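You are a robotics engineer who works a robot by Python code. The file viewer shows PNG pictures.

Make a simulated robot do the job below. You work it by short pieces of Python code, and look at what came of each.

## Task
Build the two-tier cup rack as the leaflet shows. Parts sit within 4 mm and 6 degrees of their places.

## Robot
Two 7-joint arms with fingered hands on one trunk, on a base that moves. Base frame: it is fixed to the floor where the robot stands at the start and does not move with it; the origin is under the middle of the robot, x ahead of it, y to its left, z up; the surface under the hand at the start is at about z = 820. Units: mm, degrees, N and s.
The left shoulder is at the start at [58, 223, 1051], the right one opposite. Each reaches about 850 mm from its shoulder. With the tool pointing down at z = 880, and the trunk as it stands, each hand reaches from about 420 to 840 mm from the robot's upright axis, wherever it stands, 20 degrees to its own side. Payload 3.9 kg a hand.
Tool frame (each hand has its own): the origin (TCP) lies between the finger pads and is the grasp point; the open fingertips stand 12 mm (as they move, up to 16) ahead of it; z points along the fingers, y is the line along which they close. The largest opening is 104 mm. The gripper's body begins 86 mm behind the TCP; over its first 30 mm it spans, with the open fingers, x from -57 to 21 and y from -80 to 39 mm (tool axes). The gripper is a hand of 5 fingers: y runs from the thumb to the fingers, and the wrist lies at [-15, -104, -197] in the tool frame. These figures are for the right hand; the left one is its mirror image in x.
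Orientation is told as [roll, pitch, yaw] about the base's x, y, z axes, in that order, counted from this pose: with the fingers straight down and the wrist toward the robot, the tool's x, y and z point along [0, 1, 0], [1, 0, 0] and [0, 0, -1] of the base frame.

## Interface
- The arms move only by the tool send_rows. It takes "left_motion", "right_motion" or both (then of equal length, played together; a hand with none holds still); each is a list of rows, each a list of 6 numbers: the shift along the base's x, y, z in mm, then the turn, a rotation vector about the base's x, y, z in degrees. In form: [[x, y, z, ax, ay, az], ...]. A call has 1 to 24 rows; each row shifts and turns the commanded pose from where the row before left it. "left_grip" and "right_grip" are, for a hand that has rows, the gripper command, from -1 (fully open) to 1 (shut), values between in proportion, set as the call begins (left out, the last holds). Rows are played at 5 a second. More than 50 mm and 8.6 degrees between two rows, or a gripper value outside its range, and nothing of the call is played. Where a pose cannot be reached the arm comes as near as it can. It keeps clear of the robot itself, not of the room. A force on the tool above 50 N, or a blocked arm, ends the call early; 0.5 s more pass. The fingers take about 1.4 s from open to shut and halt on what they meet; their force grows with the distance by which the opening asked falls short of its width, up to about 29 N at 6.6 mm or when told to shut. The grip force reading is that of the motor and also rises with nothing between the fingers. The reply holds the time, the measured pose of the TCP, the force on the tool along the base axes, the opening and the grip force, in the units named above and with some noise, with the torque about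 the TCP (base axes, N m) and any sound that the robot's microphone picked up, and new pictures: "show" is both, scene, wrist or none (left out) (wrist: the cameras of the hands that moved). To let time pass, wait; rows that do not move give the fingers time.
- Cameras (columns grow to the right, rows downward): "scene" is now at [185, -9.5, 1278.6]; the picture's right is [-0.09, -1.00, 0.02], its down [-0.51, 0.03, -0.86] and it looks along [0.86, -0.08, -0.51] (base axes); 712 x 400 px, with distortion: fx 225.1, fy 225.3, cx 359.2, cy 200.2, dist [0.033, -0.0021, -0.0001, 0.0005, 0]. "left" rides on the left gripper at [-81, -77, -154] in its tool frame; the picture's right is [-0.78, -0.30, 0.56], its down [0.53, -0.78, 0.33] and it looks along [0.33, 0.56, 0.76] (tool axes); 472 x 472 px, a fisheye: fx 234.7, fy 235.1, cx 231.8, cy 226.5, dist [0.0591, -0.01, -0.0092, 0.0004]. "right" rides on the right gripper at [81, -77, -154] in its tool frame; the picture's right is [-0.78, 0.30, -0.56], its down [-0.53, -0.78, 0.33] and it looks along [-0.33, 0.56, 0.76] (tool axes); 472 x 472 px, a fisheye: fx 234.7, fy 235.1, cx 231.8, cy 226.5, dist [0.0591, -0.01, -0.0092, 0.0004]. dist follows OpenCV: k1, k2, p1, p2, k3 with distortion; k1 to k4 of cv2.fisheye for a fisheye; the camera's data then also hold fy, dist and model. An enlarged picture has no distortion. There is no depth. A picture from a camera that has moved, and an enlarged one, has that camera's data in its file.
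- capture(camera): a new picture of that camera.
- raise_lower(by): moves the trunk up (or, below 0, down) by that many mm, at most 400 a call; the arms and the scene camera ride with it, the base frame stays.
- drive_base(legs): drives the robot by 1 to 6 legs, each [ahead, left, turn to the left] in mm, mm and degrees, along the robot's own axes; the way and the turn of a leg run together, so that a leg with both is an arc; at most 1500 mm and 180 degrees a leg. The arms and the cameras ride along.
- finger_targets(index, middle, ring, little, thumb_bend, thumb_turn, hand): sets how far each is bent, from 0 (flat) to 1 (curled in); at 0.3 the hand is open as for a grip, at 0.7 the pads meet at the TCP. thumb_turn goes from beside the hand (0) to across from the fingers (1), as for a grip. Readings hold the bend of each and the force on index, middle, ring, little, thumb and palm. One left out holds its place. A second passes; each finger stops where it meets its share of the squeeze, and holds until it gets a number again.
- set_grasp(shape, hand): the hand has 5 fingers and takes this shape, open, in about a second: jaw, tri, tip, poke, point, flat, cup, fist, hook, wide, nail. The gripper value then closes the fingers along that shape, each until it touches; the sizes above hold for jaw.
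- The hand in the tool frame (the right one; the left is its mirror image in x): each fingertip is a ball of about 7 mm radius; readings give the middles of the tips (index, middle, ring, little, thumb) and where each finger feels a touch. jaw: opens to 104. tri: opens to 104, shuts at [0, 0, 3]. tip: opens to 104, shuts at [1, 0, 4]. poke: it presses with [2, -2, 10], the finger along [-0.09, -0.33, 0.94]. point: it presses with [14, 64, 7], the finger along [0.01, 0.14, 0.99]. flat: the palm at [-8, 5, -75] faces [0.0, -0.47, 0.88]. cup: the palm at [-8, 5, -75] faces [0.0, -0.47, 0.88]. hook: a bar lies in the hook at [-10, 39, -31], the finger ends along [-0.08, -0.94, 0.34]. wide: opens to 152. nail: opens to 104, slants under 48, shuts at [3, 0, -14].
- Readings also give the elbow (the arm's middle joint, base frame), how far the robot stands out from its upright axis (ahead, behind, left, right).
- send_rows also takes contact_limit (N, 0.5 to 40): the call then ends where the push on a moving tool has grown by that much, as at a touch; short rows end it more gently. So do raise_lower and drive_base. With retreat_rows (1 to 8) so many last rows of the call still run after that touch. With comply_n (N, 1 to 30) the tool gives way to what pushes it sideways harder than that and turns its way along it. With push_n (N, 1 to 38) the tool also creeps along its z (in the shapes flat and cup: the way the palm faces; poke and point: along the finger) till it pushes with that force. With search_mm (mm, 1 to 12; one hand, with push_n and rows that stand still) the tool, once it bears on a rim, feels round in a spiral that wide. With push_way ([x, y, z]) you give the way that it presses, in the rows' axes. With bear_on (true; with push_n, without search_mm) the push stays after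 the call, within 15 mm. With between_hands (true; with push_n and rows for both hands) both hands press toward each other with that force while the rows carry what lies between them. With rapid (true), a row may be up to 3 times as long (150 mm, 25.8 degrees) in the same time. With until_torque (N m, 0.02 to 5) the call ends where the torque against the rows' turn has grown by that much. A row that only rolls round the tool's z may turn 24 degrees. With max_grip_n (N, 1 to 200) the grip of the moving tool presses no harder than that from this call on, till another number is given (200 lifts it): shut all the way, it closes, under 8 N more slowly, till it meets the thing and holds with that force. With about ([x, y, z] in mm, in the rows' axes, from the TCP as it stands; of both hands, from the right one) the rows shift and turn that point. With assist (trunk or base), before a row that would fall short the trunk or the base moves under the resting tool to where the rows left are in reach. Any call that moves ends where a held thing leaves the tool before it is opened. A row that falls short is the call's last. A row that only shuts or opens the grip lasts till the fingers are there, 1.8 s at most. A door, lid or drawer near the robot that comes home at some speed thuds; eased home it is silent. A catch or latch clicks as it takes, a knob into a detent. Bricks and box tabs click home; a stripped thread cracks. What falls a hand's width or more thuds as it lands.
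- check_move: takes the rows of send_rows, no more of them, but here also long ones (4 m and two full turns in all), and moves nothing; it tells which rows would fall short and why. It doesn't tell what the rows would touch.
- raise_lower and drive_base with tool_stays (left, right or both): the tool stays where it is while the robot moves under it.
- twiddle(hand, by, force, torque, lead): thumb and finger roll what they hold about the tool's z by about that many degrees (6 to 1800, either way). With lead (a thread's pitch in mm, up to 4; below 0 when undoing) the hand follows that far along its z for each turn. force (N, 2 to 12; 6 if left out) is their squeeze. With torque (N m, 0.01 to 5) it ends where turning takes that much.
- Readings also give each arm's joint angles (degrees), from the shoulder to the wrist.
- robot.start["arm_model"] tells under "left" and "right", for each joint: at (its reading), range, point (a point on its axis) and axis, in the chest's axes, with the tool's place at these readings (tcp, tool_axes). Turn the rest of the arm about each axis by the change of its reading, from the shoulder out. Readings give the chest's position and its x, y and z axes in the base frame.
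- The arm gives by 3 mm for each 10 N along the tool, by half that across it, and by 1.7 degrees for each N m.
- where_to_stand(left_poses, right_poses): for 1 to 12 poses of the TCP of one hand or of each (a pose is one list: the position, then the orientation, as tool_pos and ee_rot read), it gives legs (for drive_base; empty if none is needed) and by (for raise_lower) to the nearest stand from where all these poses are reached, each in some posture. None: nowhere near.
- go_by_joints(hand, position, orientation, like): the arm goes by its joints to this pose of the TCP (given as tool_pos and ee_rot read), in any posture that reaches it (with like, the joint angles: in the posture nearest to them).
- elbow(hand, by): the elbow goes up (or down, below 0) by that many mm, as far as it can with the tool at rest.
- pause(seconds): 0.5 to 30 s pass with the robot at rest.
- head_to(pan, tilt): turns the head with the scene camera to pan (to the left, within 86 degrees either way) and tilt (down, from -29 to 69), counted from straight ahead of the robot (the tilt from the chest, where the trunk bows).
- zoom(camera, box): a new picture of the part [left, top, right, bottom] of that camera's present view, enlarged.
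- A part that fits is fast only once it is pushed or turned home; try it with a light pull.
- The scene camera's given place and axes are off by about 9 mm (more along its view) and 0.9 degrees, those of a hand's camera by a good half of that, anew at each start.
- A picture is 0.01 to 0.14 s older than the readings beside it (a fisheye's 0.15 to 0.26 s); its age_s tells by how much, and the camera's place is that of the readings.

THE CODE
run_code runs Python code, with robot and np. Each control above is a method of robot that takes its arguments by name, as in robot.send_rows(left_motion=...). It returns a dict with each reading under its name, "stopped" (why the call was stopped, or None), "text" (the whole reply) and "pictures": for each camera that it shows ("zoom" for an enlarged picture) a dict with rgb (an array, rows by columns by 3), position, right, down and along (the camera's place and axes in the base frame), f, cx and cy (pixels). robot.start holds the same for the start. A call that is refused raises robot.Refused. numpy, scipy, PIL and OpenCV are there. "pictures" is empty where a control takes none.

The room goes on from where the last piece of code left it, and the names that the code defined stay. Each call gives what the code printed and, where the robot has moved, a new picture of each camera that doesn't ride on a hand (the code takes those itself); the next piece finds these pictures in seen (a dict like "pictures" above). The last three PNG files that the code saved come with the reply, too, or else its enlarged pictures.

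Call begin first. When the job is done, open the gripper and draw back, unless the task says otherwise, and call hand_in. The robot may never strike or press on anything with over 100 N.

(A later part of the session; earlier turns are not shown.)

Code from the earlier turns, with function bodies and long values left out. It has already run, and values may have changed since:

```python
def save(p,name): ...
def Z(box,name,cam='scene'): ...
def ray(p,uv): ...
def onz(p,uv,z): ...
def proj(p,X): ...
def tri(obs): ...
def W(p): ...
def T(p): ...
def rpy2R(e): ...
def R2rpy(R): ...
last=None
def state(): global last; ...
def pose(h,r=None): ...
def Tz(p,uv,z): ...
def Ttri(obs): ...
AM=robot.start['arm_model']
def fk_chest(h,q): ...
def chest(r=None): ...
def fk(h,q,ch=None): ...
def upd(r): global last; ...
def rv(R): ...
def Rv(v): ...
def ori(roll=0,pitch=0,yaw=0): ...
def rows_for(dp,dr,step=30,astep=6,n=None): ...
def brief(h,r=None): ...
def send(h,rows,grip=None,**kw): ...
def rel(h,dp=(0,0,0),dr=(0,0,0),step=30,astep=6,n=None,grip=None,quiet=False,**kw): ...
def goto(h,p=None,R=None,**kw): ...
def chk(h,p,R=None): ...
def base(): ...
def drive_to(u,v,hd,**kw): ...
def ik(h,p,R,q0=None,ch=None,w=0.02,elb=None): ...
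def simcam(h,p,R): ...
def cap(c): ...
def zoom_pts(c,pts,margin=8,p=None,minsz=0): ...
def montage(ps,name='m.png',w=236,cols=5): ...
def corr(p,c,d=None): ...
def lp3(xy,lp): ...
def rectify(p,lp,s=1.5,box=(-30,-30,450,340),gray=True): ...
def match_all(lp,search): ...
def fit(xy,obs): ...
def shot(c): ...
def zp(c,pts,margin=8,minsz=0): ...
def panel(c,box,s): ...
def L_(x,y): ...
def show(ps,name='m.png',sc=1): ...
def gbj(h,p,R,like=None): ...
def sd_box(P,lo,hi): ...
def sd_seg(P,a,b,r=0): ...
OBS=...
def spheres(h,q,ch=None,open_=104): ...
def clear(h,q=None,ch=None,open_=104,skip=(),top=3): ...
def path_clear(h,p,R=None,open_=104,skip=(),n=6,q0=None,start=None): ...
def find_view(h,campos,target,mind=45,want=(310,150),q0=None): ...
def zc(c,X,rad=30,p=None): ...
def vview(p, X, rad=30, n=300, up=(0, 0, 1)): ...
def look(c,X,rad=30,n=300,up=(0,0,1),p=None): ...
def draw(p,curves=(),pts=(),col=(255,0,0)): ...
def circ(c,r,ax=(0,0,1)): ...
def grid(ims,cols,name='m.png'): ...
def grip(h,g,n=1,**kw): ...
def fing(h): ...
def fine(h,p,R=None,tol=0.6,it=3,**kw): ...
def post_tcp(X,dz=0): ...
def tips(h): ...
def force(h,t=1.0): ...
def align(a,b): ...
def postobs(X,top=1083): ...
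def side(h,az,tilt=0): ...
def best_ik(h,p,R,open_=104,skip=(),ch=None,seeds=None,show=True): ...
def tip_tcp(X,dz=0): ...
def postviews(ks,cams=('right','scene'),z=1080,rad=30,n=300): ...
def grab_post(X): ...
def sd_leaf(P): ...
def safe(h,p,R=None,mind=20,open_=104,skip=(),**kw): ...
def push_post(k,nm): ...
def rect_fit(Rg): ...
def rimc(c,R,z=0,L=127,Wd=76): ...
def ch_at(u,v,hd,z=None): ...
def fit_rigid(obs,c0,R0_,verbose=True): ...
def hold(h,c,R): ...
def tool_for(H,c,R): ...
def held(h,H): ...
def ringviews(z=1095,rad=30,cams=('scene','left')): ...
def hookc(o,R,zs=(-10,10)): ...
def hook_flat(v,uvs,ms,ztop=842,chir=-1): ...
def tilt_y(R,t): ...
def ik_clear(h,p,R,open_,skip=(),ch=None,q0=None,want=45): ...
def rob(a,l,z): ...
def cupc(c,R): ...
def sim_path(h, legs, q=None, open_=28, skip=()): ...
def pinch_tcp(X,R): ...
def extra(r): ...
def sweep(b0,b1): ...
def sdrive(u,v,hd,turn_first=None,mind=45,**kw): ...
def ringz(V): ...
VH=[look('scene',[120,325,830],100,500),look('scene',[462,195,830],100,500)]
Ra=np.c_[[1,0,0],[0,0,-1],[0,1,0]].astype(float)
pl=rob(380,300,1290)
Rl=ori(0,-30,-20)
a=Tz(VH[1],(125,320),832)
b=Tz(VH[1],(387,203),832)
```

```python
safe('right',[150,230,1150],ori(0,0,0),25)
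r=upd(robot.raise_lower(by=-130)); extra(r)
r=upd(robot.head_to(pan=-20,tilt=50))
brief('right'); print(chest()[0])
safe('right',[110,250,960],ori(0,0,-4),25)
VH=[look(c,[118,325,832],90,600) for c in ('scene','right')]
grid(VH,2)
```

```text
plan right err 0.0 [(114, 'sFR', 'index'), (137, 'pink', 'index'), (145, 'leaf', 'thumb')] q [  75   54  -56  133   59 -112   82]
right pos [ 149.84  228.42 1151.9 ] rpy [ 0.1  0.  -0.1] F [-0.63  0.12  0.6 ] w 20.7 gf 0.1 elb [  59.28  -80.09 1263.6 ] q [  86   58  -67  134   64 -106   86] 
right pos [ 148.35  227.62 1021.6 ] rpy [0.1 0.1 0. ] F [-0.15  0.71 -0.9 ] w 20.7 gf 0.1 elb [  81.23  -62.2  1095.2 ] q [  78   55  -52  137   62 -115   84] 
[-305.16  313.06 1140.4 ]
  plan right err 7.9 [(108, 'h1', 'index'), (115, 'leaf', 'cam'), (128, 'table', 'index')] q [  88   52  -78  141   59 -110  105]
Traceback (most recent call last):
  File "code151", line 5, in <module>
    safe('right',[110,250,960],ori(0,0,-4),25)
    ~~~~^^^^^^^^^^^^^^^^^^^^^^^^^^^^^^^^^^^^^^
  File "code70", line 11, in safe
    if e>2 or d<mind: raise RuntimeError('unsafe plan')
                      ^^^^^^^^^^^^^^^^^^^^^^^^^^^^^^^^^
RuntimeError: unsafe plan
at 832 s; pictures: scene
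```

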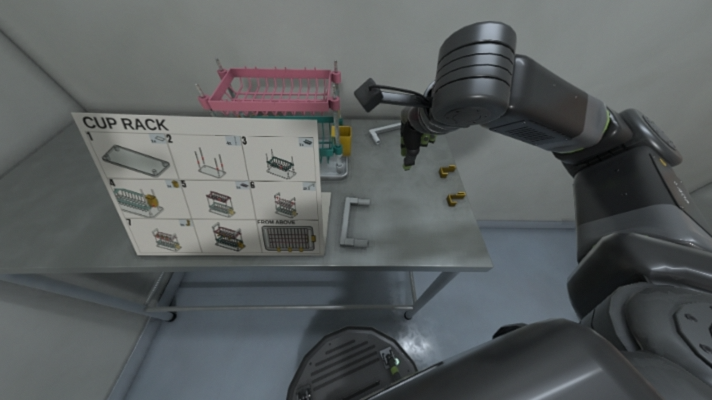

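```python
def seqtest(h,stand,poses,open_=30,skip=('table','h1','h2'),q=None):
    ch=ch_at(*stand); q=np.array(last[h+'_joint angles'] if q is None else q,float)
    q,e=ik(h,np.array(poses[0][0],float),poses[0][1],q,ch); out=[(round(e,1),np.round(q).astype(int).tolist())]
    for (p0,R0_),(p,R) in zip(poses[:-1],poses[1:]):
        w=rv(R@R0_.T); me=0; worst=(999,)
        for t in np.linspace(0,1,7)[1:]:
            q,e=ik(h,np.array(p0,float)+t*(np.array(p,float)-p0),Rv(w*t)@R0_,q,ch); me=max(me,e); worst=min(worst,clear(h,q,ch,open_,skip,1)[0])
        out.append((round(me,1),worst,np.round(q).astype(int).tolist()))
    print(stand)
    for o in out: print('    ',o)
    return out
seq=[([60,330,930],ori(0,0,-4)),([58,340,836],ori(0,0,-4)),([150,170,870],ori(0,0,-4)),([221,142,836],ori(0,0,110)),([180,193,836],ori(0,0,20))]
for st in ((-295,320,20,1260),(-380,320,20,1200),(-380,320,10,1140),(-400,300,0,1140)): seqtest('right',st,seq)
```

```text
(-295, 320, 20, 1260)
     (np.float64(0.0), [67, 33, -95, 134, 29, -112, 119])
     (np.float64(0.0), (33, 'leaf', 'palm'), [60, 30, -104, 122, 17, -102, 122])
     (np.float64(0.0), (59, 'leaf', 'palm'), [69, 67, -105, 129, 18, -75, 107])
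     (np.float64(0.1), (158, 'leaf', 'cam'), [72, 62, -100, 76, 131, -56, -98])
     (np.float64(0.1), (131, 'leaf', 'cam'), [48, 67, -83, 118, 18, -52, 76])
(-380, 320, 20, 1200)
     (np.float64(0.0), [65, 38, -73, 127, 33, -110, 97])
     (np.float64(0.0), (33, 'leaf', 'palm'), [57, 36, -81, 119, 21, -100, 100])
     (np.float64(0.0), (59, 'leaf', 'palm'), [59, 67, -75, 120, 33, -75, 84])
     (np.float64(0.0), (158, 'leaf', 'cam'), [64, 51, -67, 54, 113, -81, -96])
     (np.float64(0.0), (131, 'leaf', 'cam'), [47, 64, -63, 108, 38, -55, 53])
(-380, 320, 10, 1140)
     (np.float64(0.0), [75, 26, -72, 121, 41, -112, 92])
     (np.float64(0.0), (33, 'leaf', 'palm'), [66, 26, -81, 116, 29, -103, 95])
     (np.float64(0.0), (59, 'leaf', 'palm'), [69, 54, -73, 115, 40, -82, 74])
     (np.float64(0.0), (158, 'leaf', 'cam'), [74, 35, -65, 44, 106, -90, -94])
     (np.float64(0.0), (131, 'leaf', 'cam'), [59, 51, -63, 104, 45, -65, 42])
(-400, 300, 0, 1140)
     (np.float64(0.0), [78, 12, -75, 106, 40, -105, 85])
     (np.float64(0.0), (33, 'leaf', 'palm'), [70, 12, -83, 102, 30, -96, 88])
     (np.float64(0.0), (59, 'leaf', 'palm'), [74, 36, -76, 101, 41, -80, 68])
     (np.float64(13.8), (158, 'leaf', 'cam'), [83, 6, -64, 7, 99, -92, -110])
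     (np.float64(99.3), (117, 'sFR', 'cam'), [85, -5, -86, 5, 96, -72, -16])
at 832 s; pictures: none, as the robot has not moved
```

```python
r=upd(robot.raise_lower(by=60)); extra(r)
sdrive(-380,320,20)
r=upd(robot.head_to(pan=-20,tilt=45))
brief('right'); print(chest()[0])
safe('right',[120,220,960],ori(0,0,-4),25)
VH=[look(c,[118,325,832],90,600) for c in ('scene','right')]
grid(VH,2)
```

```text
sweep {False: (152, 'leaf', 'index', 'right'), True: (150, 'leaf', 'index', 'right')}
base [-376.75  319.6    20.  ] None
right pos [  63.68  231.47 1080.8 ] rpy [0.1 0.  0.1] F [-0.06  0.54  0.2 ] w 20.7 gf 0.2 elb [ -12.78  -57.01 1149.  ] q [  74   54  -51  135   60 -115   82] 
[-402.57  312.11 1199.3 ]
  plan right err 0.0 [(118, 'h1', 'thumb'), (129, 'table', 'thumb'), (132, 'leaf', 'cam')] q [ 59  58 -60 126  40 -96  81]
right pos [118.52 219.34 957.1 ] rpy [-0.2  0.1 -3.8] F [ 0.49 -0.08  0.5 ] w 20.7 gf 0.1 elb [ -37.34  -83.57 1122.6 ] q [ 65  60 -67 127  42 -94  83]
at 838 s; pictures: scene, m.png
```

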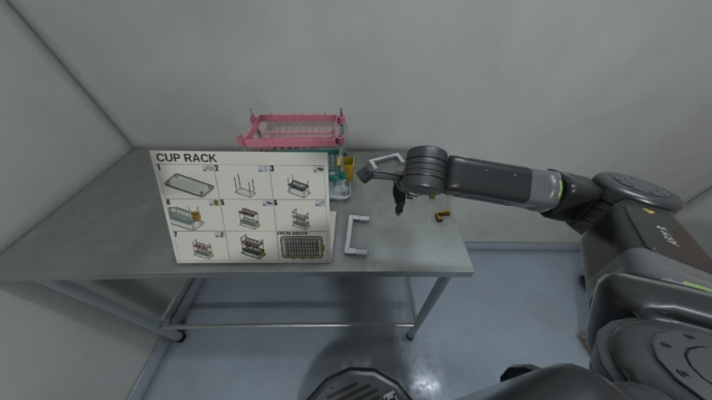

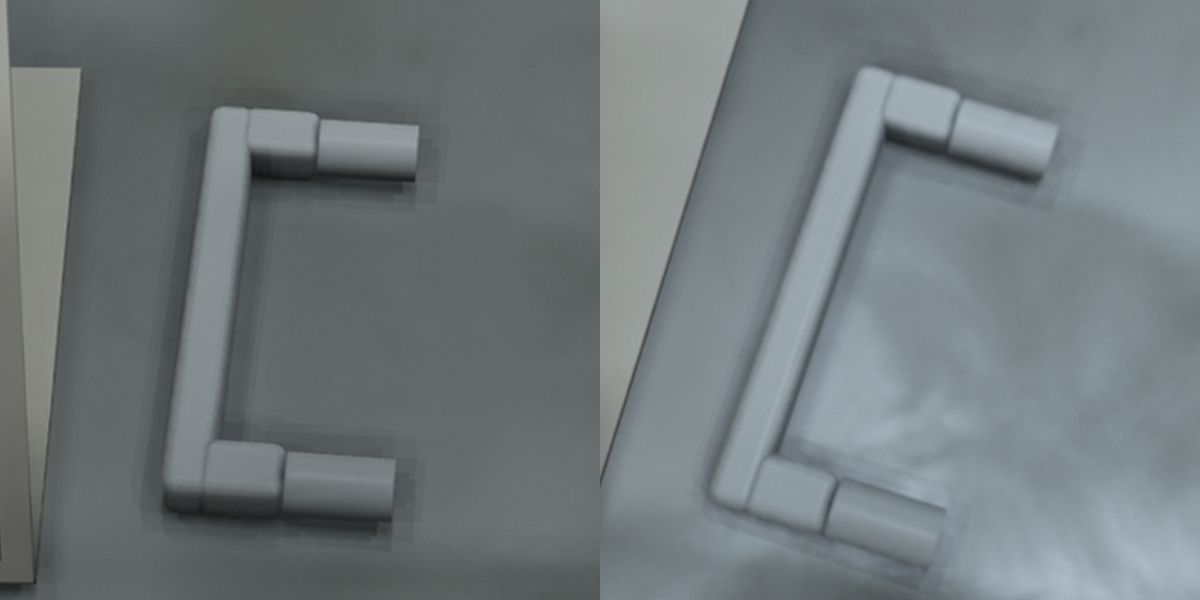

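```python
print(Ttri([(VH[0],(244,463)),(VH[1],(193,494))]),Ttri([(VH[0],(283,125)),(VH[1],(320,107))]))
print(Ttri([(VH[0],(394,490)),(VH[1],(341,536))]),Ttri([(VH[0],(417,153)),(VH[1],(452,151))]))
def boxc(lo,hi):
    x0,y0,z0=lo;x1,y1,z1=hi
    return [np.array([[x0,y,z0],[x1,y,z0],[x1,y,z1],[x0,y,z1],[x0,y,z0]],float) for y in (y0,y1)]+[np.array([[x,y0,z],[x,y1,z]],float) for x in (x0,x1) for z in (z0,z1)]
HS=62.0
def handc(c,R):
    L=boxc([-71,-9,52],[71,9,62])
    for s in (-1,1):
        L+=boxc([s*HS-9,-9,31],[s*HS+9,9,52])+[circ([s*HS,0,0],8.5),circ([s*HS,0,0],4.5),circ([s*HS,0,31],8.5)]
    return [c+P@R.T for P in L]
def hflat(az):  # legs point to az; y_h up
    z=-np.array([np.cos(np.radians(az)),np.sin(np.radians(az)),0]); y=np.array([0,0,1.]); return np.c_[np.cross(y,z),y,z]
R1=hflat(-94); print(R1)
s=np.sign(R1[0,0])
obs=[(VH[0],[-s*HS,9,41.5],(244,463)),(VH[1],[-s*HS,9,41.5],(193,494)),(VH[0],[s*HS,9,41.5],(283,125)),(VH[1],[s*HS,9,41.5],(320,107)),
     (VH[0],[-s*HS,0,0],(394,490)),(VH[1],[-s*HS,0,0],(341,536)),(VH[0],[s*HS,0,0],(417,153)),(VH[1],[s*HS,0,0],(452,151))]
c1,R1=fit_rigid(obs,np.array([115,293,831.]),R1)
grid([draw(v,handc(c1,R1)) for v in VH],2)
```

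```text
(array([ 54.89, 340.46, 841.17]), [0.3, 0.3]) (array([173.63, 330.9 , 847.04]), [0.5, 0.5])
(array([ 53.4 , 297.96, 829.28]), [0.3, 0.3]) (array([176.48, 288.66, 830.01]), [0.3, 0.3])
[[-1.    0.    0.07]
 [ 0.07  0.    1.  ]
 [ 0.    1.   -0.  ]]
fit [113.96 293.86 831.86] rpy [ 91.82  -0.41 175.75] res [ 0.12  0.23  0.86 -0.12 -0.36  0.91  1.42 -0.94 -0.65 -0.47 -0.37  1.17 -0.88 -0.34 -0.17 -0.02]
at 838 s; pictures: m.png
```

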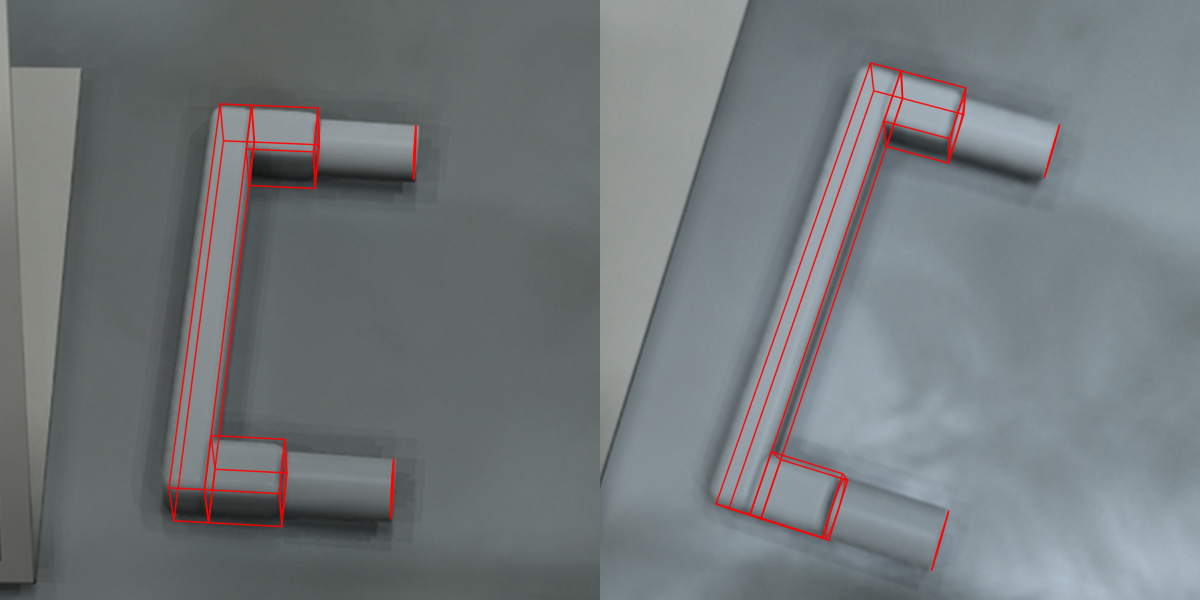

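```python
def handc(c,R):
    L=boxc([-70.5,-9,52],[70.5,9,64])
    for s in (-1,1):
        L+=boxc([s*HS-8.5,-8.5,31],[s*HS+8.5,8.5,52])+[circ([s*HS,0,0],8.5),circ([s*HS,0,0],4.5),circ([s*HS,0,31],8.5)]
    return [c+P@R.T for P in L]
Xg=c1+R1@np.array([HS,0,40.]); Xg[2]=832.5; print(Xg)
Rg=ori(0,0,-4.3)
grip('right',0.25,max_grip_n=20)
safe('right',pinch_tcp(Xg,Rg)+[0,0,70],Rg,40,skip=('h1',))
safe('right',pinch_tcp(Xg,Rg)+[0,0,28],Rg,40,skip=('h1','table'))
fine('right',pinch_tcp(Xg,Rg)+[0,0,28],Rg); fing('right')
V=[look(c,Xg+[0,0,15],50,500) for c in ('scene','right')]
grid([draw(v,handc(c1,R1),[Xg]+list(tips('right'))) for v in V],2)
```

```text
[ 55.08 338.32 832.5 ]
  plan right err 0.0 [(42, 'leaf', 'knuck'), (75, 'table', 'ring'), (144, 'tray', 'index')] q [  62   35  -76  123   30 -108   98]
right pos [ 57.28 337.99 907.8 ] rpy [ 0.2 -0.3 -4.3] F [-0.01  0.22 -0.5 ] w 35.2 gf 0.1 elb [   0.55   33.88 1066.5 ] q [  62   36  -76  124   30 -108   99] 
  plan right err 0.0 [(41, 'leaf', 'knuck'), (138, 'tray', 'index'), (155, 'green', 'index')] q [  58   36  -80  120   25 -102   99]
right pos [ 53.56 340.07 863.9 ] rpy [ 0.   0.1 -4.4] F [-0.39 -0.32 -0.6 ] w 35.2 gf 0.0 elb [  -8.52   31.97 1046.8 ] q [  58   35  -80  120   26 -103  100] 
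right pos [ 53.88 336.5  864.8 ] rpy [-0.1 -0.2 -4.4] F [ 0.23  1.26 -0.2 ] w 35.2 gf 0.0 elb [  -8.03   30.42 1049.2 ] q [  58   36  -80  121   25 -103  100] 
right tip w 35.2 gf 0.0 tips [[0.4, 26.0, 4.3], [-8.3, -4.3, -47.8], [-25.3, -7.1, -55.6], [-35.6, -9.2, -62.2], [0.3, -28.2, 3.2]] ff [0.1, 0.0, 0.0, 0.0, 0.0, 0.1] []
at 843 s; pictures: scene, m.png
```

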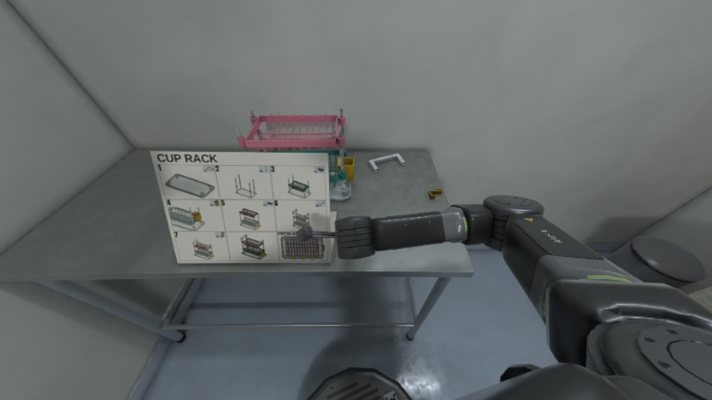

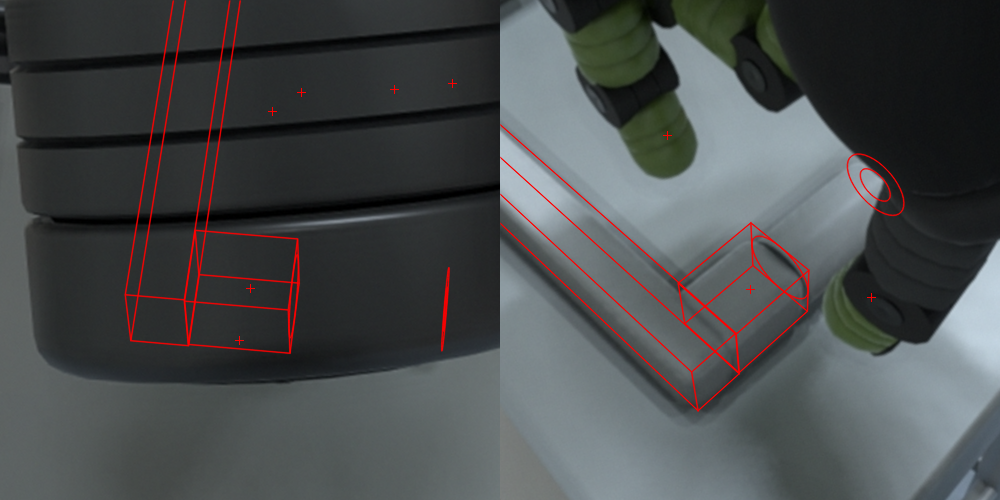

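```python
r=goto('right',pinch_tcp(Xg,Rg)+[0,0,1],Rg,step=6,contact_limit=4)
fine('right',pinch_tcp(Xg,Rg)+[0,0,0.5],Rg,tol=0.9,it=2,contact_limit=4)
grip('right',0.9,max_grip_n=18); fing('right'); print(force('right',0.5))
upd(robot.finger_targets(hand='right',little=1.0)); fing('right')
HH=hold('right',c1,R1)
rel('right',[0,0,12],step=4); fing('right')
V=[look('right',Xg+[40,-10,15],90,600)]
grid([draw(v,handc(*held('right',HH))) for v in V],1)
```

```text
right pos [ 57.69 339.56 836.2 ] rpy [-0.2  0.3 -4.4] F [-0.25 -0.81  0.5 ] w 35.2 gf 0.1 elb [ -16.49   30.53 1038.9 ] q [  56   35  -82  117   22 -100  100] 
right pos [ 54.17 338.93 836.4 ] rpy [ 0.1  0.4 -4.3] F [-1.06  1.13  0.2 ] w 35.2 gf 0.0 elb [ -16.26   27.36 1034.8 ] q [ 56  36 -82 118  22 -99 100] 
right tip w 13.3 gf 18.1 tips [[1.0, 13.1, 4.2], [-7.9, -3.8, -54.3], [-24.9, -6.9, -61.4], [-35.6, -8.4, -67.2], [-0.3, -14.3, 1.6]] ff [16.9, 0.1, 0.0, 0.1, 17.1, 0.0] [('right_touch', [[1.0, 9.0, 4.3], None, None, None, [0.3, -9.2, 2.2]])]
[ 0.09 -0.18 -0.2 ]
right fingers w 11.6 gf 16.9 tips [[1.0, 13.1, 4.2], [-7.5, -2.8, -57.3], [-25.3, -6.3, -64.1], [-35.7, -8.3, -67.1], [-0.3, -14.3, 1.6]] ff [17.0, 0.1, 0.1, 0.0, 17.1, 0.0] [('right_touch', [[1.3, 9.0, 4.2], None, None, None, [-0.5, -9.3, 1.8]])]
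right pos [ 55.69 339.06 849.9 ] rpy [ 0.2  0.3 -4.3] F [-0.77  0.16 -0.2 ] w 11.6 gf 17.1 elb [ -13.48   28.74 1039.2 ] q [  56   36  -81  119   24 -101  100] 
right fingers w 11.6 gf 17.1 tips [[1.0, 13.1, 4.2], [-7.5, -2.8, -57.3], [-25.3, -6.3, -64.1], [-35.7, -8.3, -67.1], [-0.3, -14.3, 1.6]] ff [17.1, 0.0, 0.1, 0.0, 17.0, 0.0] [('right_touch', [[1.1, 8.7, 3.6], None, None, None, [0.6, -9.5, 3.2]])]
at 850 s; pictures: scene, m.png
```

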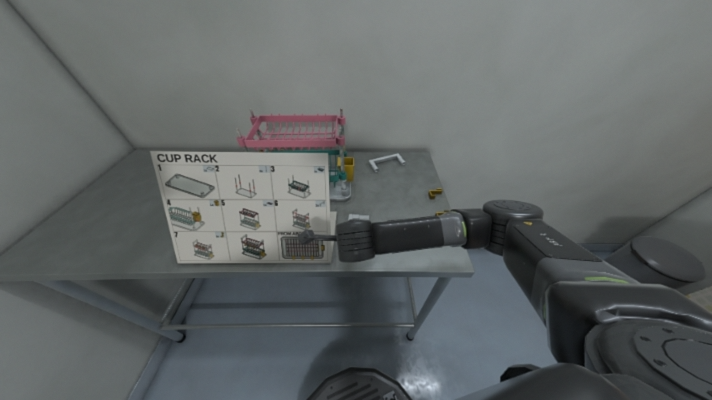

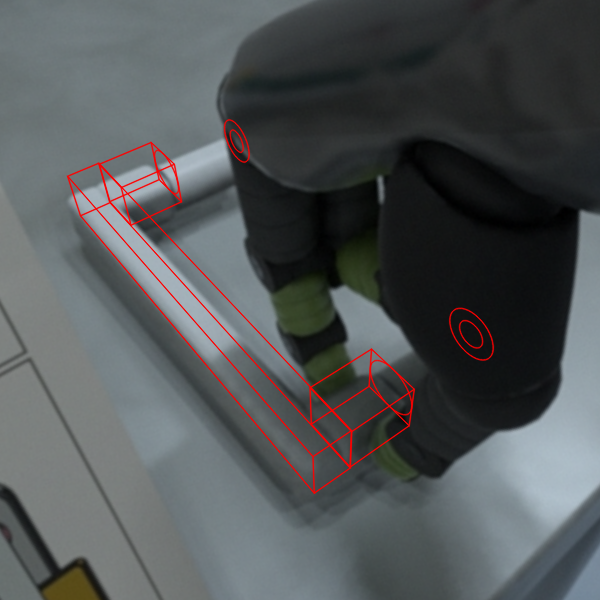

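```python
rel('right',[0,0,6],step=4)
safe('right',[150,190,855],Rg,15,skip=('h1','table'),step=15); fing('right')
safe('right',[185,165,855],ori(0,0,50),15,skip=('h1','table'),step=15,astep=5)
safe('right',[221,142,855],ori(0,0,110),15,skip=('h1','table'),step=15,astep=5); fing('right')
c,R=held('right',HH)
V=[look(cm,c+R@[0,0,35],90,600) for cm in ('scene','right')]
grid([draw(v,handc(c,R)) for v in V],2)
```

```text
right pos [ 54.3  337.41 854.5 ] rpy [ 0.3  0.3 -4.3] F [-0.22 -0.01 -0.6 ] w 11.6 gf 16.8 elb [ -12.05   30.3  1043.5 ] q [  57   36  -80  120   24 -102  100] 
  plan right err 0.0 [(59, 'leaf', 'palm'), (122, 'tray', 'index'), (150, 'green', 'index')] q [ 57  62 -76 115  31 -76  85]
right pos [151.29 191.87 855.  ] rpy [-0.1 -0.3 -4.3] F [ 0.2  -0.58 -1.1 ] w 11.6 gf 16.4 elb [ -56.62  -96.29 1103.4 ] q [ 56  61 -76 115  30 -76  85] 
right fingers w 11.6 gf 16.4 tips [[1.0, 13.1, 4.2], [-7.5, -2.8, -57.3], [-25.3, -6.3, -64.1], [-35.7, -8.3, -67.1], [-0.3, -14.3, 1.6]] ff [17.1, 0.1, 0.0, 0.0, 17.0, 0.1] [('right_touch', [[1.7, 10.1, 3.9], None, None, None, [-0.3, -8.8, 2.4]])]
  plan right err 0.0 [(118, 'leaf', 'cam'), (134, 'tray', 'index'), (157, 'h2', 'little')] q [ 62  70 -79  97  79 -38  -3]
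right pos [184.65 162.66 855.2 ] rpy [ 0.3 -0.1 49.7] F [ 1.44 -0.14 -0.8 ] w 11.8 gf 16.7 elb [ -75.03 -129.87 1141.2 ] q [ 64  71 -82  98  80 -37  -2] 
  plan right err 0.0 [(133, 'tray', 'little'), (146, 'cup', 'little'), (155, 'h2', 'little')] q [ 67  50 -72  52 116 -81 -95]
right pos [220.46 143.29 854.6 ] rpy [ -0.2   0.4 110.1] F [ 0.95 -0.51  0.3 ] w 11.8 gf 17.4 elb [ -12.36  -41.92 1113.7 ] q [ 68  51 -74  54 117 -80 -95] 
right fingers w 11.8 gf 17.4 tips [[1.0, 13.1, 4.2], [-7.5, -2.8, -57.3], [-25.3, -6.3, -64.1], [-35.7, -8.3, -67.1], [-0.3, -14.3, 1.6]] ff [16.9, 0.0, 0.1, 0.0, 16.9, 0.0] [('right_touch', [[0.7, 9.6, 3.5], None, None, None, [-0.1, -9.2, 3.6]])]
at 859 s; pictures: scene, m.png
```

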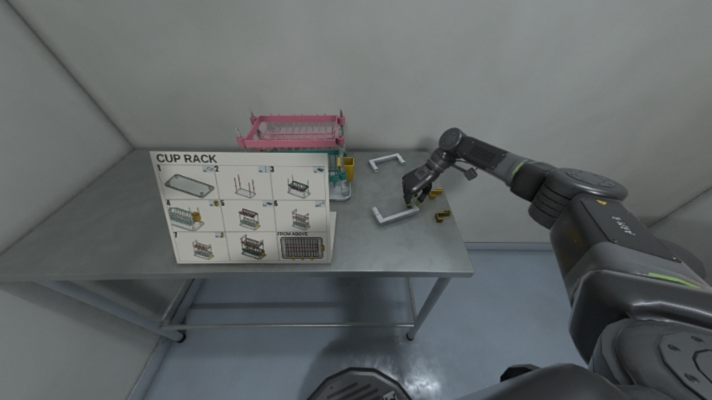

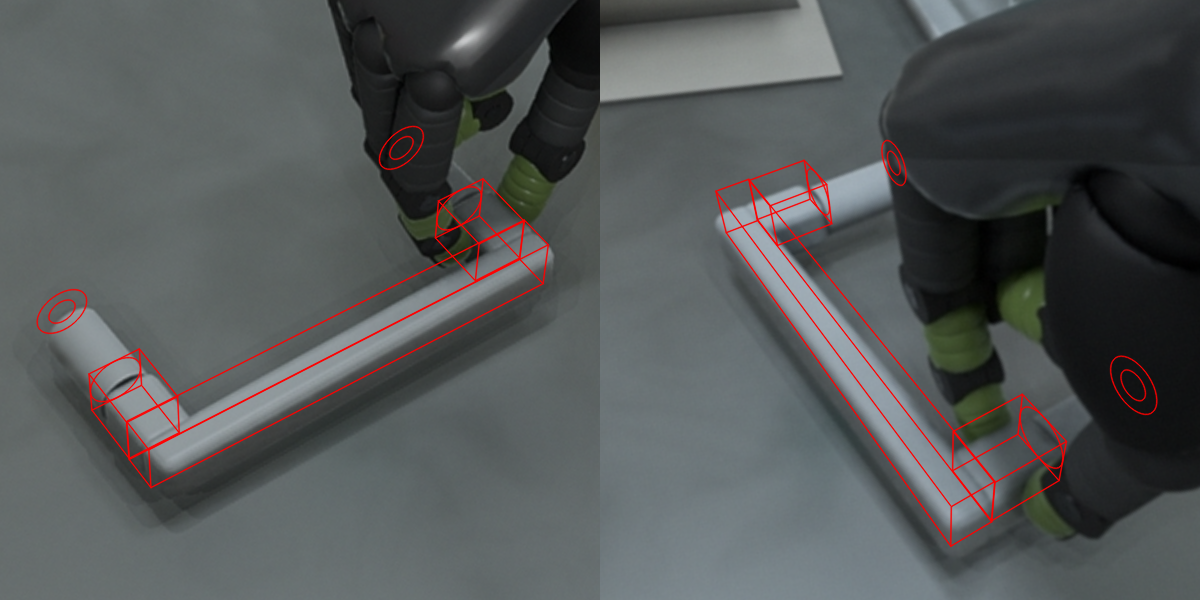

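```python
r=rel('right',[0,0,-19],step=3,contact_limit=3)
c1,R1=held('right',HH)
grip('right',0.3); fing('right')
rel('right',[0,0,30],step=8,contact_limit=4)
safe('right',[200,150,920],ori(0,0,110),40,skip=('h1',))
safe('right',[165,150,920],ori(0,0,22),40,skip=('h1',))
upd(robot.set_grasp(shape='tri',hand='right')); grip('right',0.3)
V=[look(cm,c1+R1@[0,0,35],90,600) for cm in ('scene','right')]
grid([draw(v,handc(c1,R1)) for v in V],2)
```

```text
right pos [221.11 142.27 834.4 ] rpy [ -0.4  -0.1 110. ] F [ 0.95 -0.51  2.  ] w 11.8 gf 17.6 elb [ -11.64  -35.86 1102.7 ] q [ 66  49 -73  51 117 -79 -98] 
right tip w 36.2 gf 0.1 tips [[0.7, 26.3, 3.6], [-9.1, -3.8, -47.0], [-24.5, -8.2, -56.0], [-35.6, -8.1, -62.7], [0.6, -26.2, 2.8]] ff [0.0, 0.0, 0.0, 0.0, 0.0, 0.0] []
right pos [220.7  142.62 864.2 ] rpy [ -0.3   0.2 110.1] F [ 0.   0.  -0.6] w 36.2 gf 0.1 elb [ -14.17  -47.43 1122.1 ] q [ 69  52 -75  55 118 -80 -94] 
  plan right err 0.0 [(43, 'table', 'index'), (136, 'tray', 'little'), (150, 'cup', 'little')] q [ 73  57 -75  67 118 -82 -86]
right pos [199.44 150.74 922.9 ] rpy [  0.1  -0.2 110.1] F [ 0.16 -0.93 -0.8 ] w 36.2 gf 0.0 elb [ -21.76  -70.1  1141.4 ] q [ 72  57 -73  67 117 -82 -85] 
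  plan right err 0.0 [(89, 'table', 'ring'), (154, 'tray', 'ring'), (155, 'cup', 'little')] q [ 65  76 -76 115  53 -54  47]
right pos [165.8  147.68 919.2 ] rpy [ 0.1  0.  22.2] F [-0.02 -0.81  0.9 ] w 36.2 gf 0.0 elb [ -96.96 -151.84 1161.8 ] q [ 68  77 -79 115  54 -54  47]
at 873 s; pictures: scene, m.png
```

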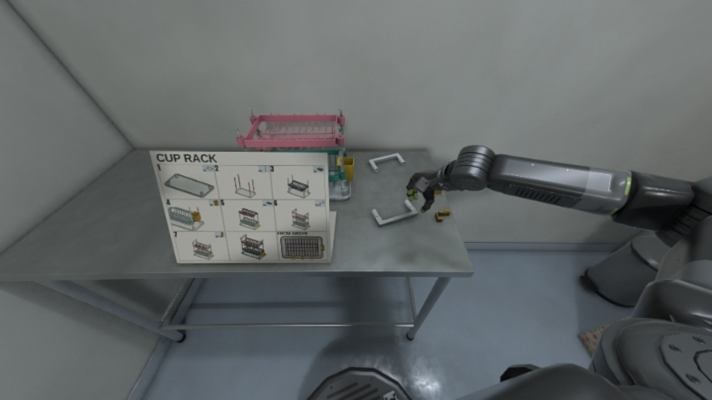

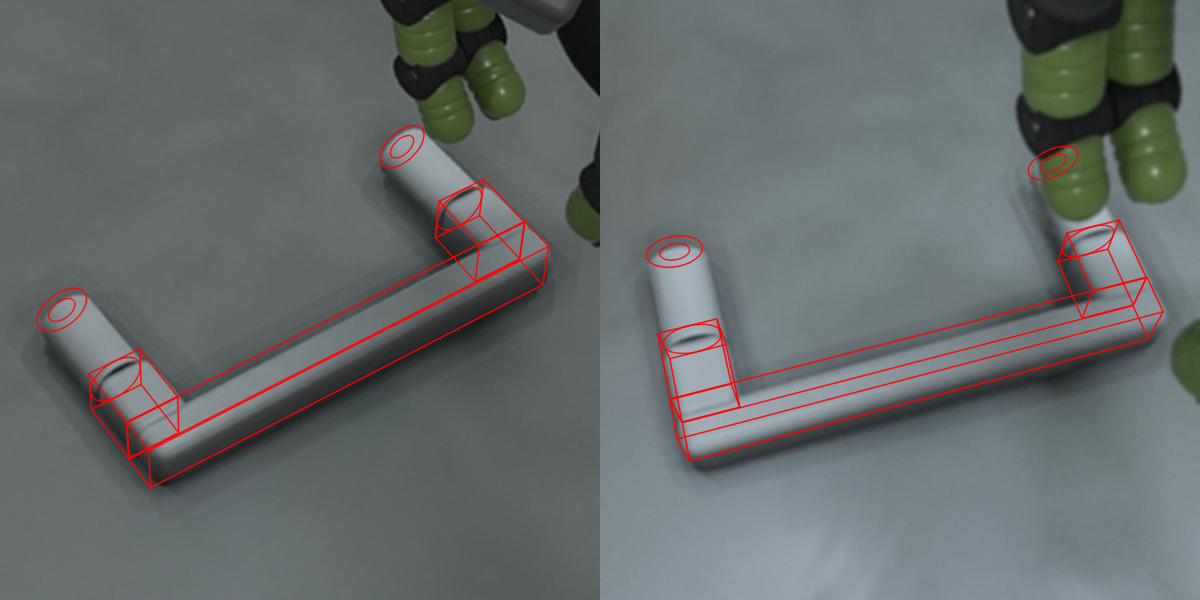

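```python
R1=hflat(20.6); c1=c1+np.array([-1.6,-0.6,0]); c1[2]=831.5
Xg=c1+R1@[0,0,58.]; Xg[2]=831.5; Rg=ori(0,0,20.6); print(Xg)
safe('right',pinch_tcp(Xg,Rg)+[0,0,30],Rg,40,skip=('h1','table'))
fine('right',pinch_tcp(Xg,Rg)+[0,0,30],Rg,it=1)
r=goto('right',pinch_tcp(Xg,Rg)+[0,0,0.5],Rg,step=6,contact_limit=4)
fine('right',pinch_tcp(Xg,Rg),Rg,tol=0.9,it=2,contact_limit=4)
v0=look('right',Xg,85,600)
grip('right',1.0,max_grip_n=200); fing('right'); print(force('right',0.5))
upd(robot.finger_targets(hand='right',little=1.0)); fing('right')
HH=hold('right',c1,R1)
rel('right',[0,0,25],step=5); fing('right')
v1=look('right',Xg+[0,0,25],85,600)
grid([draw(v0,handc(c1,R1)),draw(v1,handc(*held('right',HH)))],2)
```

```text
[181.68 194.13 831.5 ]
  plan right err 0.0 [(125, 'tray', 'index'), (136, 'leaf', 'cam'), (146, 'cup', 'index')] q [ 64  65 -81 108  44 -53  55]
right pos [180.26 192.65 865.  ] rpy [-0.3  0.3 20.5] F [-0.06  0.54  0.4 ] w 35.8 gf 0.0 elb [ -62.59 -109.7  1129.7 ] q [ 65  66 -82 108  44 -54  56] 
right pos [182.   194.26 863.6 ] rpy [ 0.2  0.1 20.4] F [ 0.65  0.69 -0.1 ] w 35.8 gf 0.1 elb [ -62.59 -109.7  1129.7 ] q [ 65  66 -82 108  44 -53  56] 
right pos [182.16 196.51 833.8 ] rpy [-0.1 -0.2 20.7] F [ 1.17 -0.28  0.5 ] w 35.8 gf 0.1 elb [ -59.95 -108.06 1121.4 ] q [ 61  64 -83 106  39 -50  58] 
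right pos [180.41 193.64 835.2 ] rpy [ 0.2  0.2 20.5] F [ 0.1 -0.4 -1. ] w 35.8 gf 0.0 elb [ -59.09 -106.91 1121.5 ] q [ 61  64 -83 106  40 -50  58] 
right tri w 9.3 gf 28.4 tips [[8.9, 8.3, 4.8], [-7.8, 9.8, 2.2], [-25.2, -7.4, -57.5], [-36.3, -9.1, -64.3], [0.1, -12.9, 0.6]] ff [12.0, 11.4, 0.1, 0.0, 23.6, 0.1] [('right_touch', [[9.8, 5.4, 3.6], [-7.9, 5.7, 3.2], None, None, [0.2, -9.2, 2.3]])]
[0.16 0.54 0.4 ]
right fingers w 9.1 gf 26.0 tips [[5.1, 9.7, 4.6], [-11.0, 9.3, 3.6], [-25.3, -6.2, -63.8], [-35.8, -8.2, -67.1], [0.1, -12.9, 0.6]] ff [14.3, 11.7, 0.0, 0.1, 26.2, 0.1] [('right_touch', [[5.9, 5.6, 4.0], [-10.1, 4.0, 2.8], None, None, [0.1, -8.2, 2.3]])]
right pos [182.67 192.81 859.7 ] rpy [ 0.2  0.2 20.5] F [ 0.03  0.36 -0.6 ] w 9.2 gf 26.0 elb [ -59.16 -112.51 1128.6 ] q [ 64  66 -82 108  44 -53  56] 
right fingers w 9.2 gf 26.0 tips [[5.1, 9.7, 4.6], [-10.8, 8.3, 2.9], [-25.3, -6.2, -63.8], [-35.8, -8.2, -67.1], [0.1, -12.9, 0.6]] ff [14.1, 12.0, 0.0, 0.0, 26.1, 0.1] [('right_touch', [[6.3, 6.6, 3.5], [-10.1, 3.6, 3.2], None, None, [-0.4, -8.7, 1.8]])]
at 881 s; pictures: scene, m.png
```

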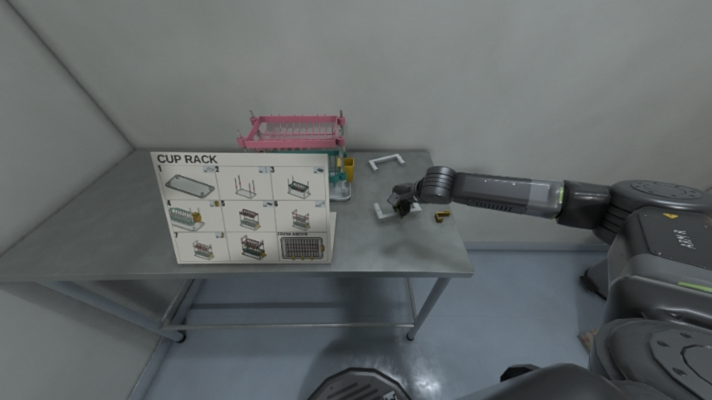

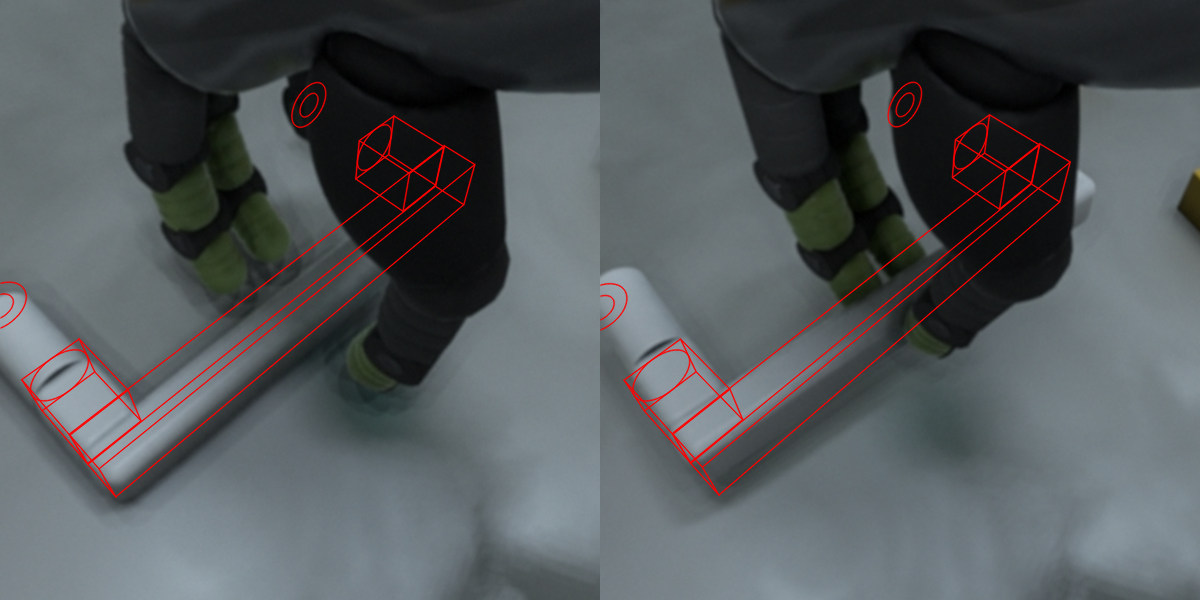

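```python
del OBS['h1']
safe('right',[200,150,1020],ori(0,0,20),15)
r=upd(robot.raise_lower(by=75)); extra(r); print(chest()[0]); brief('right')
p,R=pose('right')
seq=[(p,R),([230,200,1130],ori(0,0,20)),([260,260,1200],Ra)]
seqtest('right',(-377,320,20,1270),seq,15,())
seq=[([260,260,1200],Ra),([352,376,1200],Ra),([352,660,1200],Ra),([352,660,1114],Ra)]
for st in ((-295,450,20,1270),(-295,500,20,1270),(-295,450,30,1270),(-295,520,28,1270)): seqtest('right',st,seq,15,('sFL','sBL'),q=[68,47,-60,70,112,-62,125])
```

```text
plan right err 0.0 [(56, 'table', 'ring'), (136, 'tray', 'index'), (146, 'leaf', 'cam')] q [ 80  73 -73 109  66 -67  39]
right pos [ 199.45  148.81 1020.9 ] rpy [-0.4  0.4 20.5] F [-0.85  0.11  0.2 ] w 9.1 gf 26.2 elb [ -77.59 -139.07 1181.3 ] q [ 82  73 -74 110  68 -68  38] 
[-407.07  309.7  1272.3 ]
right pos [ 201.1   150.61 1095.6 ] rpy [-0.4  0.4 20.6] F [ 0.08  0.27 -0.1 ] w 9.1 gf 25.9 elb [ -76.91 -123.84 1207.7 ] q [ 57  67 -45 108  62 -76  33] 
(-377, 320, 20, 1270)
     (np.float64(0.0), [58, 67, -45, 107, 62, -76, 33])
     (np.float64(0.0), (164, 'sFR', 'index'), [67, 56, -47, 99, 59, -84, 33])
     (np.float64(0.0), (141, 'sFR', 'index'), [61, 44, -24, 68, 98, -92, 125])
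(-295, 450, 20, 1270)
     (np.float64(0.0), [65, 80, -55, 84, 133, -79, 112])
     (np.float64(0.0), (88, 'sFR', 'little'), [77, 54, -59, 64, 121, -80, 117])
     (np.float64(0.0), (80, 'sFR', 'knuck'), [84, 19, -66, 47, 110, -65, 130])
     (np.float64(0.0), (20, 'pink', 'knuck'), [76, 19, -67, 46, 109, -60, 123])
(-295, 500, 20, 1270)
     (np.float64(0.0), [66, 83, -56, 78, 136, -85, 106])
     (np.float64(0.0), (88, 'sFR', 'little'), [77, 58, -58, 61, 123, -84, 112])
     (np.float64(0.0), (80, 'sFR', 'knuck'), [83, 27, -66, 55, 111, -66, 130])
     (np.float64(0.0), (20, 'pink', 'knuck'), [75, 27, -66, 54, 111, -60, 124])
(-295, 450, 30, 1270)
     (np.float64(0.0), [72, 99, -69, 91, 143, -74, 107])
     (np.float64(0.0), (88, 'sFR', 'little'), [77, 74, -67, 75, 130, -73, 117])
     (np.float64(0.0), (80, 'sFR', 'knuck'), [85, 38, -74, 64, 114, -58, 137])
     (np.float64(0.0), (20, 'pink', 'knuck'), [77, 38, -74, 63, 114, -51, 131])
(-295, 520, 28, 1270)
     (np.float64(0.0), [72, 98, -69, 81, 144, -83, 99])
     (np.float64(0.0), (88, 'sFR', 'little'), [77, 75, -66, 68, 132, -81, 110])
     (np.float64(0.0), (80, 'sFR', 'knuck'), [84, 45, -73, 69, 117, -61, 134])
     (np.float64(0.0), (20, 'pink', 'knuck'), [75, 45, -73, 69, 118, -54, 127])
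at 885 s; pictures: scene
```

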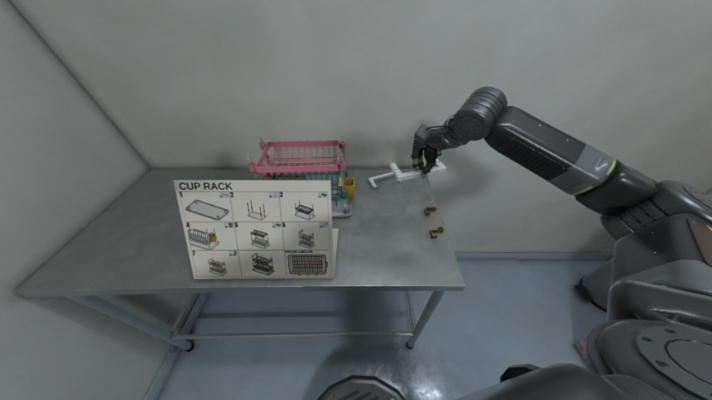

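```python
safe('right',[230,200,1140],ori(0,0,20),15)
safe('right',[260,260,1220],Ra,15,astep=5); fing('right')
sdrive(-295,490,20)
r=upd(robot.head_to(pan=-20,tilt=30))
brief('right'); brief('left'); fing('right')
c,R=held('right',HH); print(c,R)
V=[look(cm,c+R@[0,0,30],90,600) for cm in ('scene','right')]
grid([draw(v,handc(c,R)) for v in V],2)
```

```text
plan right err 0.0 [(145, 'sFR', 'index'), (165, 'pink', 'index'), (195, 'leaf', 'index')] q [ 68  55 -47  99  59 -85  33]
right pos [ 229.26  201.79 1140.6 ] rpy [ 0.1 -0.1 19.5] F [-0.66  1.23  0.  ] w 9.0 gf 25.9 elb [ -27.37  -69.37 1208.  ] q [ 68  55 -46 100  59 -86  34] 
  plan right err 0.0 [(127, 'sFR', 'index'), (148, 'pink', 'index'), (152, 'leaf', 'ring')] q [ 63  43 -23  68  97 -95 127]
right pos [ 257.67  258.21 1219.4 ] rpy [90.3 90.   0. ] F [ 0.83  0.78 -1.1 ] w 8.7 gf 26.3 elb [  -6.65  -12.99 1170.3 ] q [ 61  42 -20  69  95 -96 127] 
right fingers w 8.7 gf 26.3 tips [[5.1, 9.7, 4.6], [-10.8, 8.3, 2.9], [-25.3, -6.2, -63.8], [-35.8, -8.2, -67.1], [0.1, -12.9, 0.6]] ff [14.3, 11.9, 0.1, 0.0, 25.9, 0.0] [('right_touch', [[6.1, 6.6, 3.9], [-10.1, 3.6, 3.1], None, None, [0.3, -7.8, 1.6]])]
  sweep {False: (93, 'sFR', 'knuck', 'right'), True: (93, 'sFR', 'knuck', 'right')}
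base [-301.35  485.19   19.8 ] None
right pos [ 339.65  426.76 1221.3 ] rpy [81.9 89.8 -8.3] F [ 0.39  0.32 -0.7 ] w 8.7 gf 26.0 elb [  72.06  154.04 1171.4 ] q [ 61  42 -20  69  94 -96 127] 
left pos [ -48.36  902.58 1295.1 ] rpy [  0.2 -29.8   2.6] F [ 0.09 -0.18 -0.8 ] w 20.3 gf 0.0 elb [-420.08 1016.44 1202.5 ] q [ 24  73  22 135  79 -75  27] 
right fingers w 8.7 gf 26.0 tips [[5.1, 9.7, 4.6], [-10.8, 8.3, 2.9], [-25.3, -6.2, -63.8], [-35.8, -8.2, -67.1], [0.1, -12.9, 0.6]] ff [14.4, 12.0, 0.1, 0.0, 26.1, 0.0] [('right_touch', [[5.0, 7.0, 4.3], [-9.9, 3.4, 3.3], None, None, [0.4, -8.0, 1.9]])]
[ 340.6   431.13 1162.44] [[-1. -0. -0.]
 [-0. -1.  0.]
 [-0.  0.  1.]]
at 896 s; pictures: scene, m.png
```

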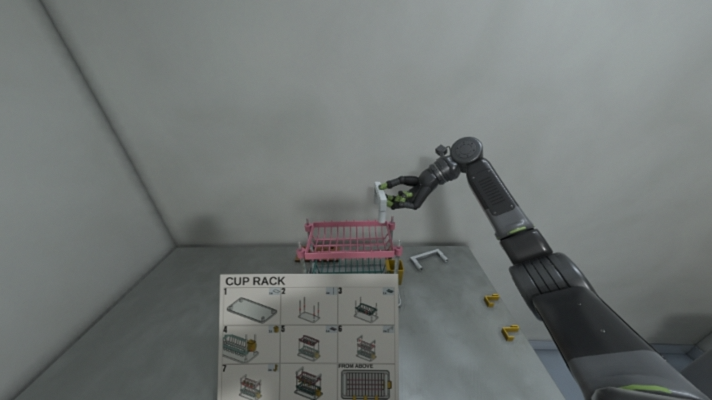

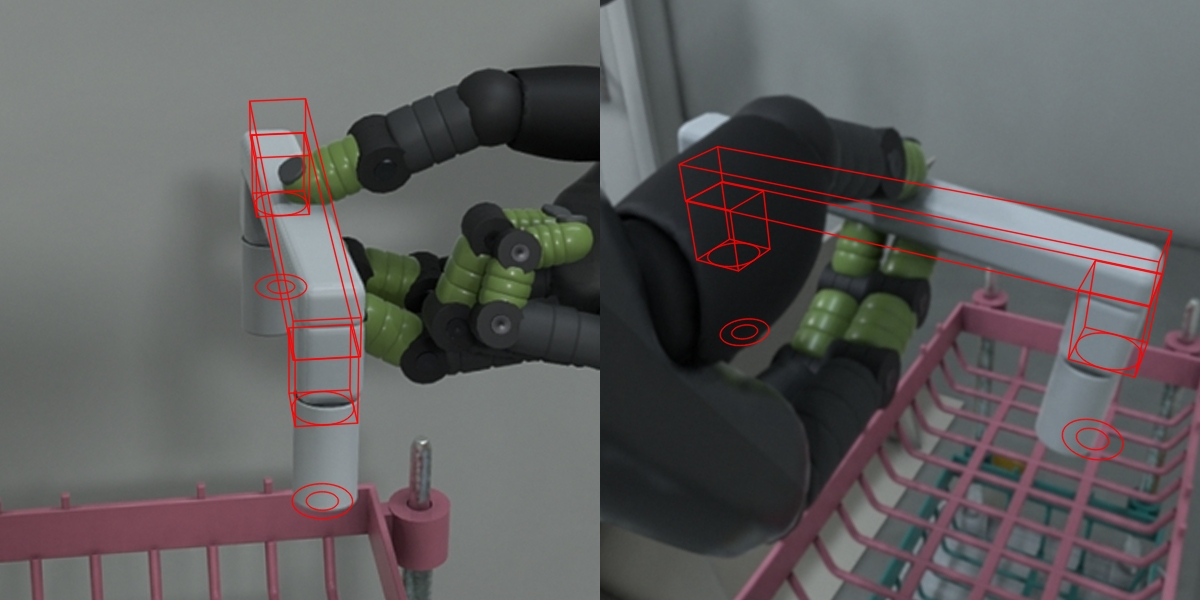

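```python
CAMP={'left':np.array([-81,-77,-154.]),'right':np.array([81,-77,-154.])}
CAMA={'left':np.array([0.33,0.56,0.76]),'right':np.array([-0.33,0.56,0.76])}
def observer(h,X,cam,oris,ch=None,open_=25,top=4):
    out=[]; X=np.array(X,float); cam=np.array(cam,float); d=(X-cam)/np.linalg.norm(X-cam); s=1 if h=='left' else -1
    for o in oris:
        R=ori(*o); dt=R.T@d; ang=np.degrees(np.arccos(dt@CAMA[h]/np.linalg.norm(CAMA[h])))
        if ang>40 or s*dt[0]>0.05: continue
        p=cam-R@CAMP[h]; q,e=ik(h,p,R,None,ch)
        if e>1: continue
        cl=clear(h,q,ch,open_,(),1)[0]; rg=np.array(AM[h]['range']); mg=np.min(np.minimum(q-rg[:,0],rg[:,1]-q))
        out.append((min(cl[0],90)+min(mg,25)-ang*0.5,o,p.round(),int(ang),cl,np.round(q).astype(int)))
    out.sort(key=lambda x:-x[0])
    for o in out[:top]: print(o)
    return out
oris=[(r_,p_,y_) for r_ in (-30,0,20) for p_ in (-20,-40,-60) for y_ in (-30,-50,-70,-90)]
for cam in ([280,930,1170],[220,900,1200]): print(cam); ob=observer('left',[352,660,1095],cam,oris)
```

```text
[280, 930, 1170]
[220, 900, 1200]
at 896 s; pictures: none, as the robot has not moved
```

```python
oris=[(r_,p_,y_) for r_ in (-30,0,20) for p_ in (-20,-40,-60) for y_ in (-15,-30,-50,-70,-90)]
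for cam in ([190,900,1200],[150,880,1220],[130,900,1200]): print(cam); ob=observer('left',[352,660,1095],cam,oris)
```

```text
[190, 900, 1200]
[150, 880, 1220]
(np.float64(102.35537743008679), (0, -40, -50), array([ 314.,  811., 1152.]), 19, (115, 'leaf', 'thumb2'), array([ 75,   7,   0,  24,  77, -79, -78]))
(np.float64(101.88010652008342), (-30, -40, -15), array([ 313.,  829., 1136.]), 26, (102, 'leaf', 'thumb2'), array([ 63,   9,  -1,  40,  81, -68, -49]))
(np.float64(101.76023785684599), (20, -40, -70), array([ 317.,  798., 1180.]), 20, (124, 'leaf', 'cam'), array([ 77,   6,   0,  24,  78, -82, -92]))
(np.float64(100.3174320562278), (0, -20, -50), array([ 292.,  836., 1102.]), 19, (92, 'leaf', 'thumb2'), array([ 77,   8, -11,  22,  66, -81, -73]))
[130, 900, 1200]
(np.float64(106.43325342250542), (0, -40, -50), array([ 294.,  831., 1132.]), 17, (96, 'leaf', 'thumb2'), array([ 70,  10,  -1,  31,  80, -81, -77]))
(np.float64(100.53625713489255), (0, -60, -50), array([ 303.,  820., 1190.]), 28, (122, 'leaf', 'cam'), array([ 69,   7,  10,  30,  89, -80, -83]))
(np.float64(100.22440255248875), (-30, -40, -15), array([ 293.,  849., 1116.]), 25, (88, 'leaf', 'thumb2'), array([ 60,  12,   0,  43,  83, -70, -50]))
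(np.float64(99.46923159459767), (20, -60, -70), array([ 299.,  813., 1208.]), 31, (122, 'leaf', 'cam'), array([ 70,   7,  11,  29,  89, -84, -91]))
at 896 s; pictures: none, as the robot has not moved
```

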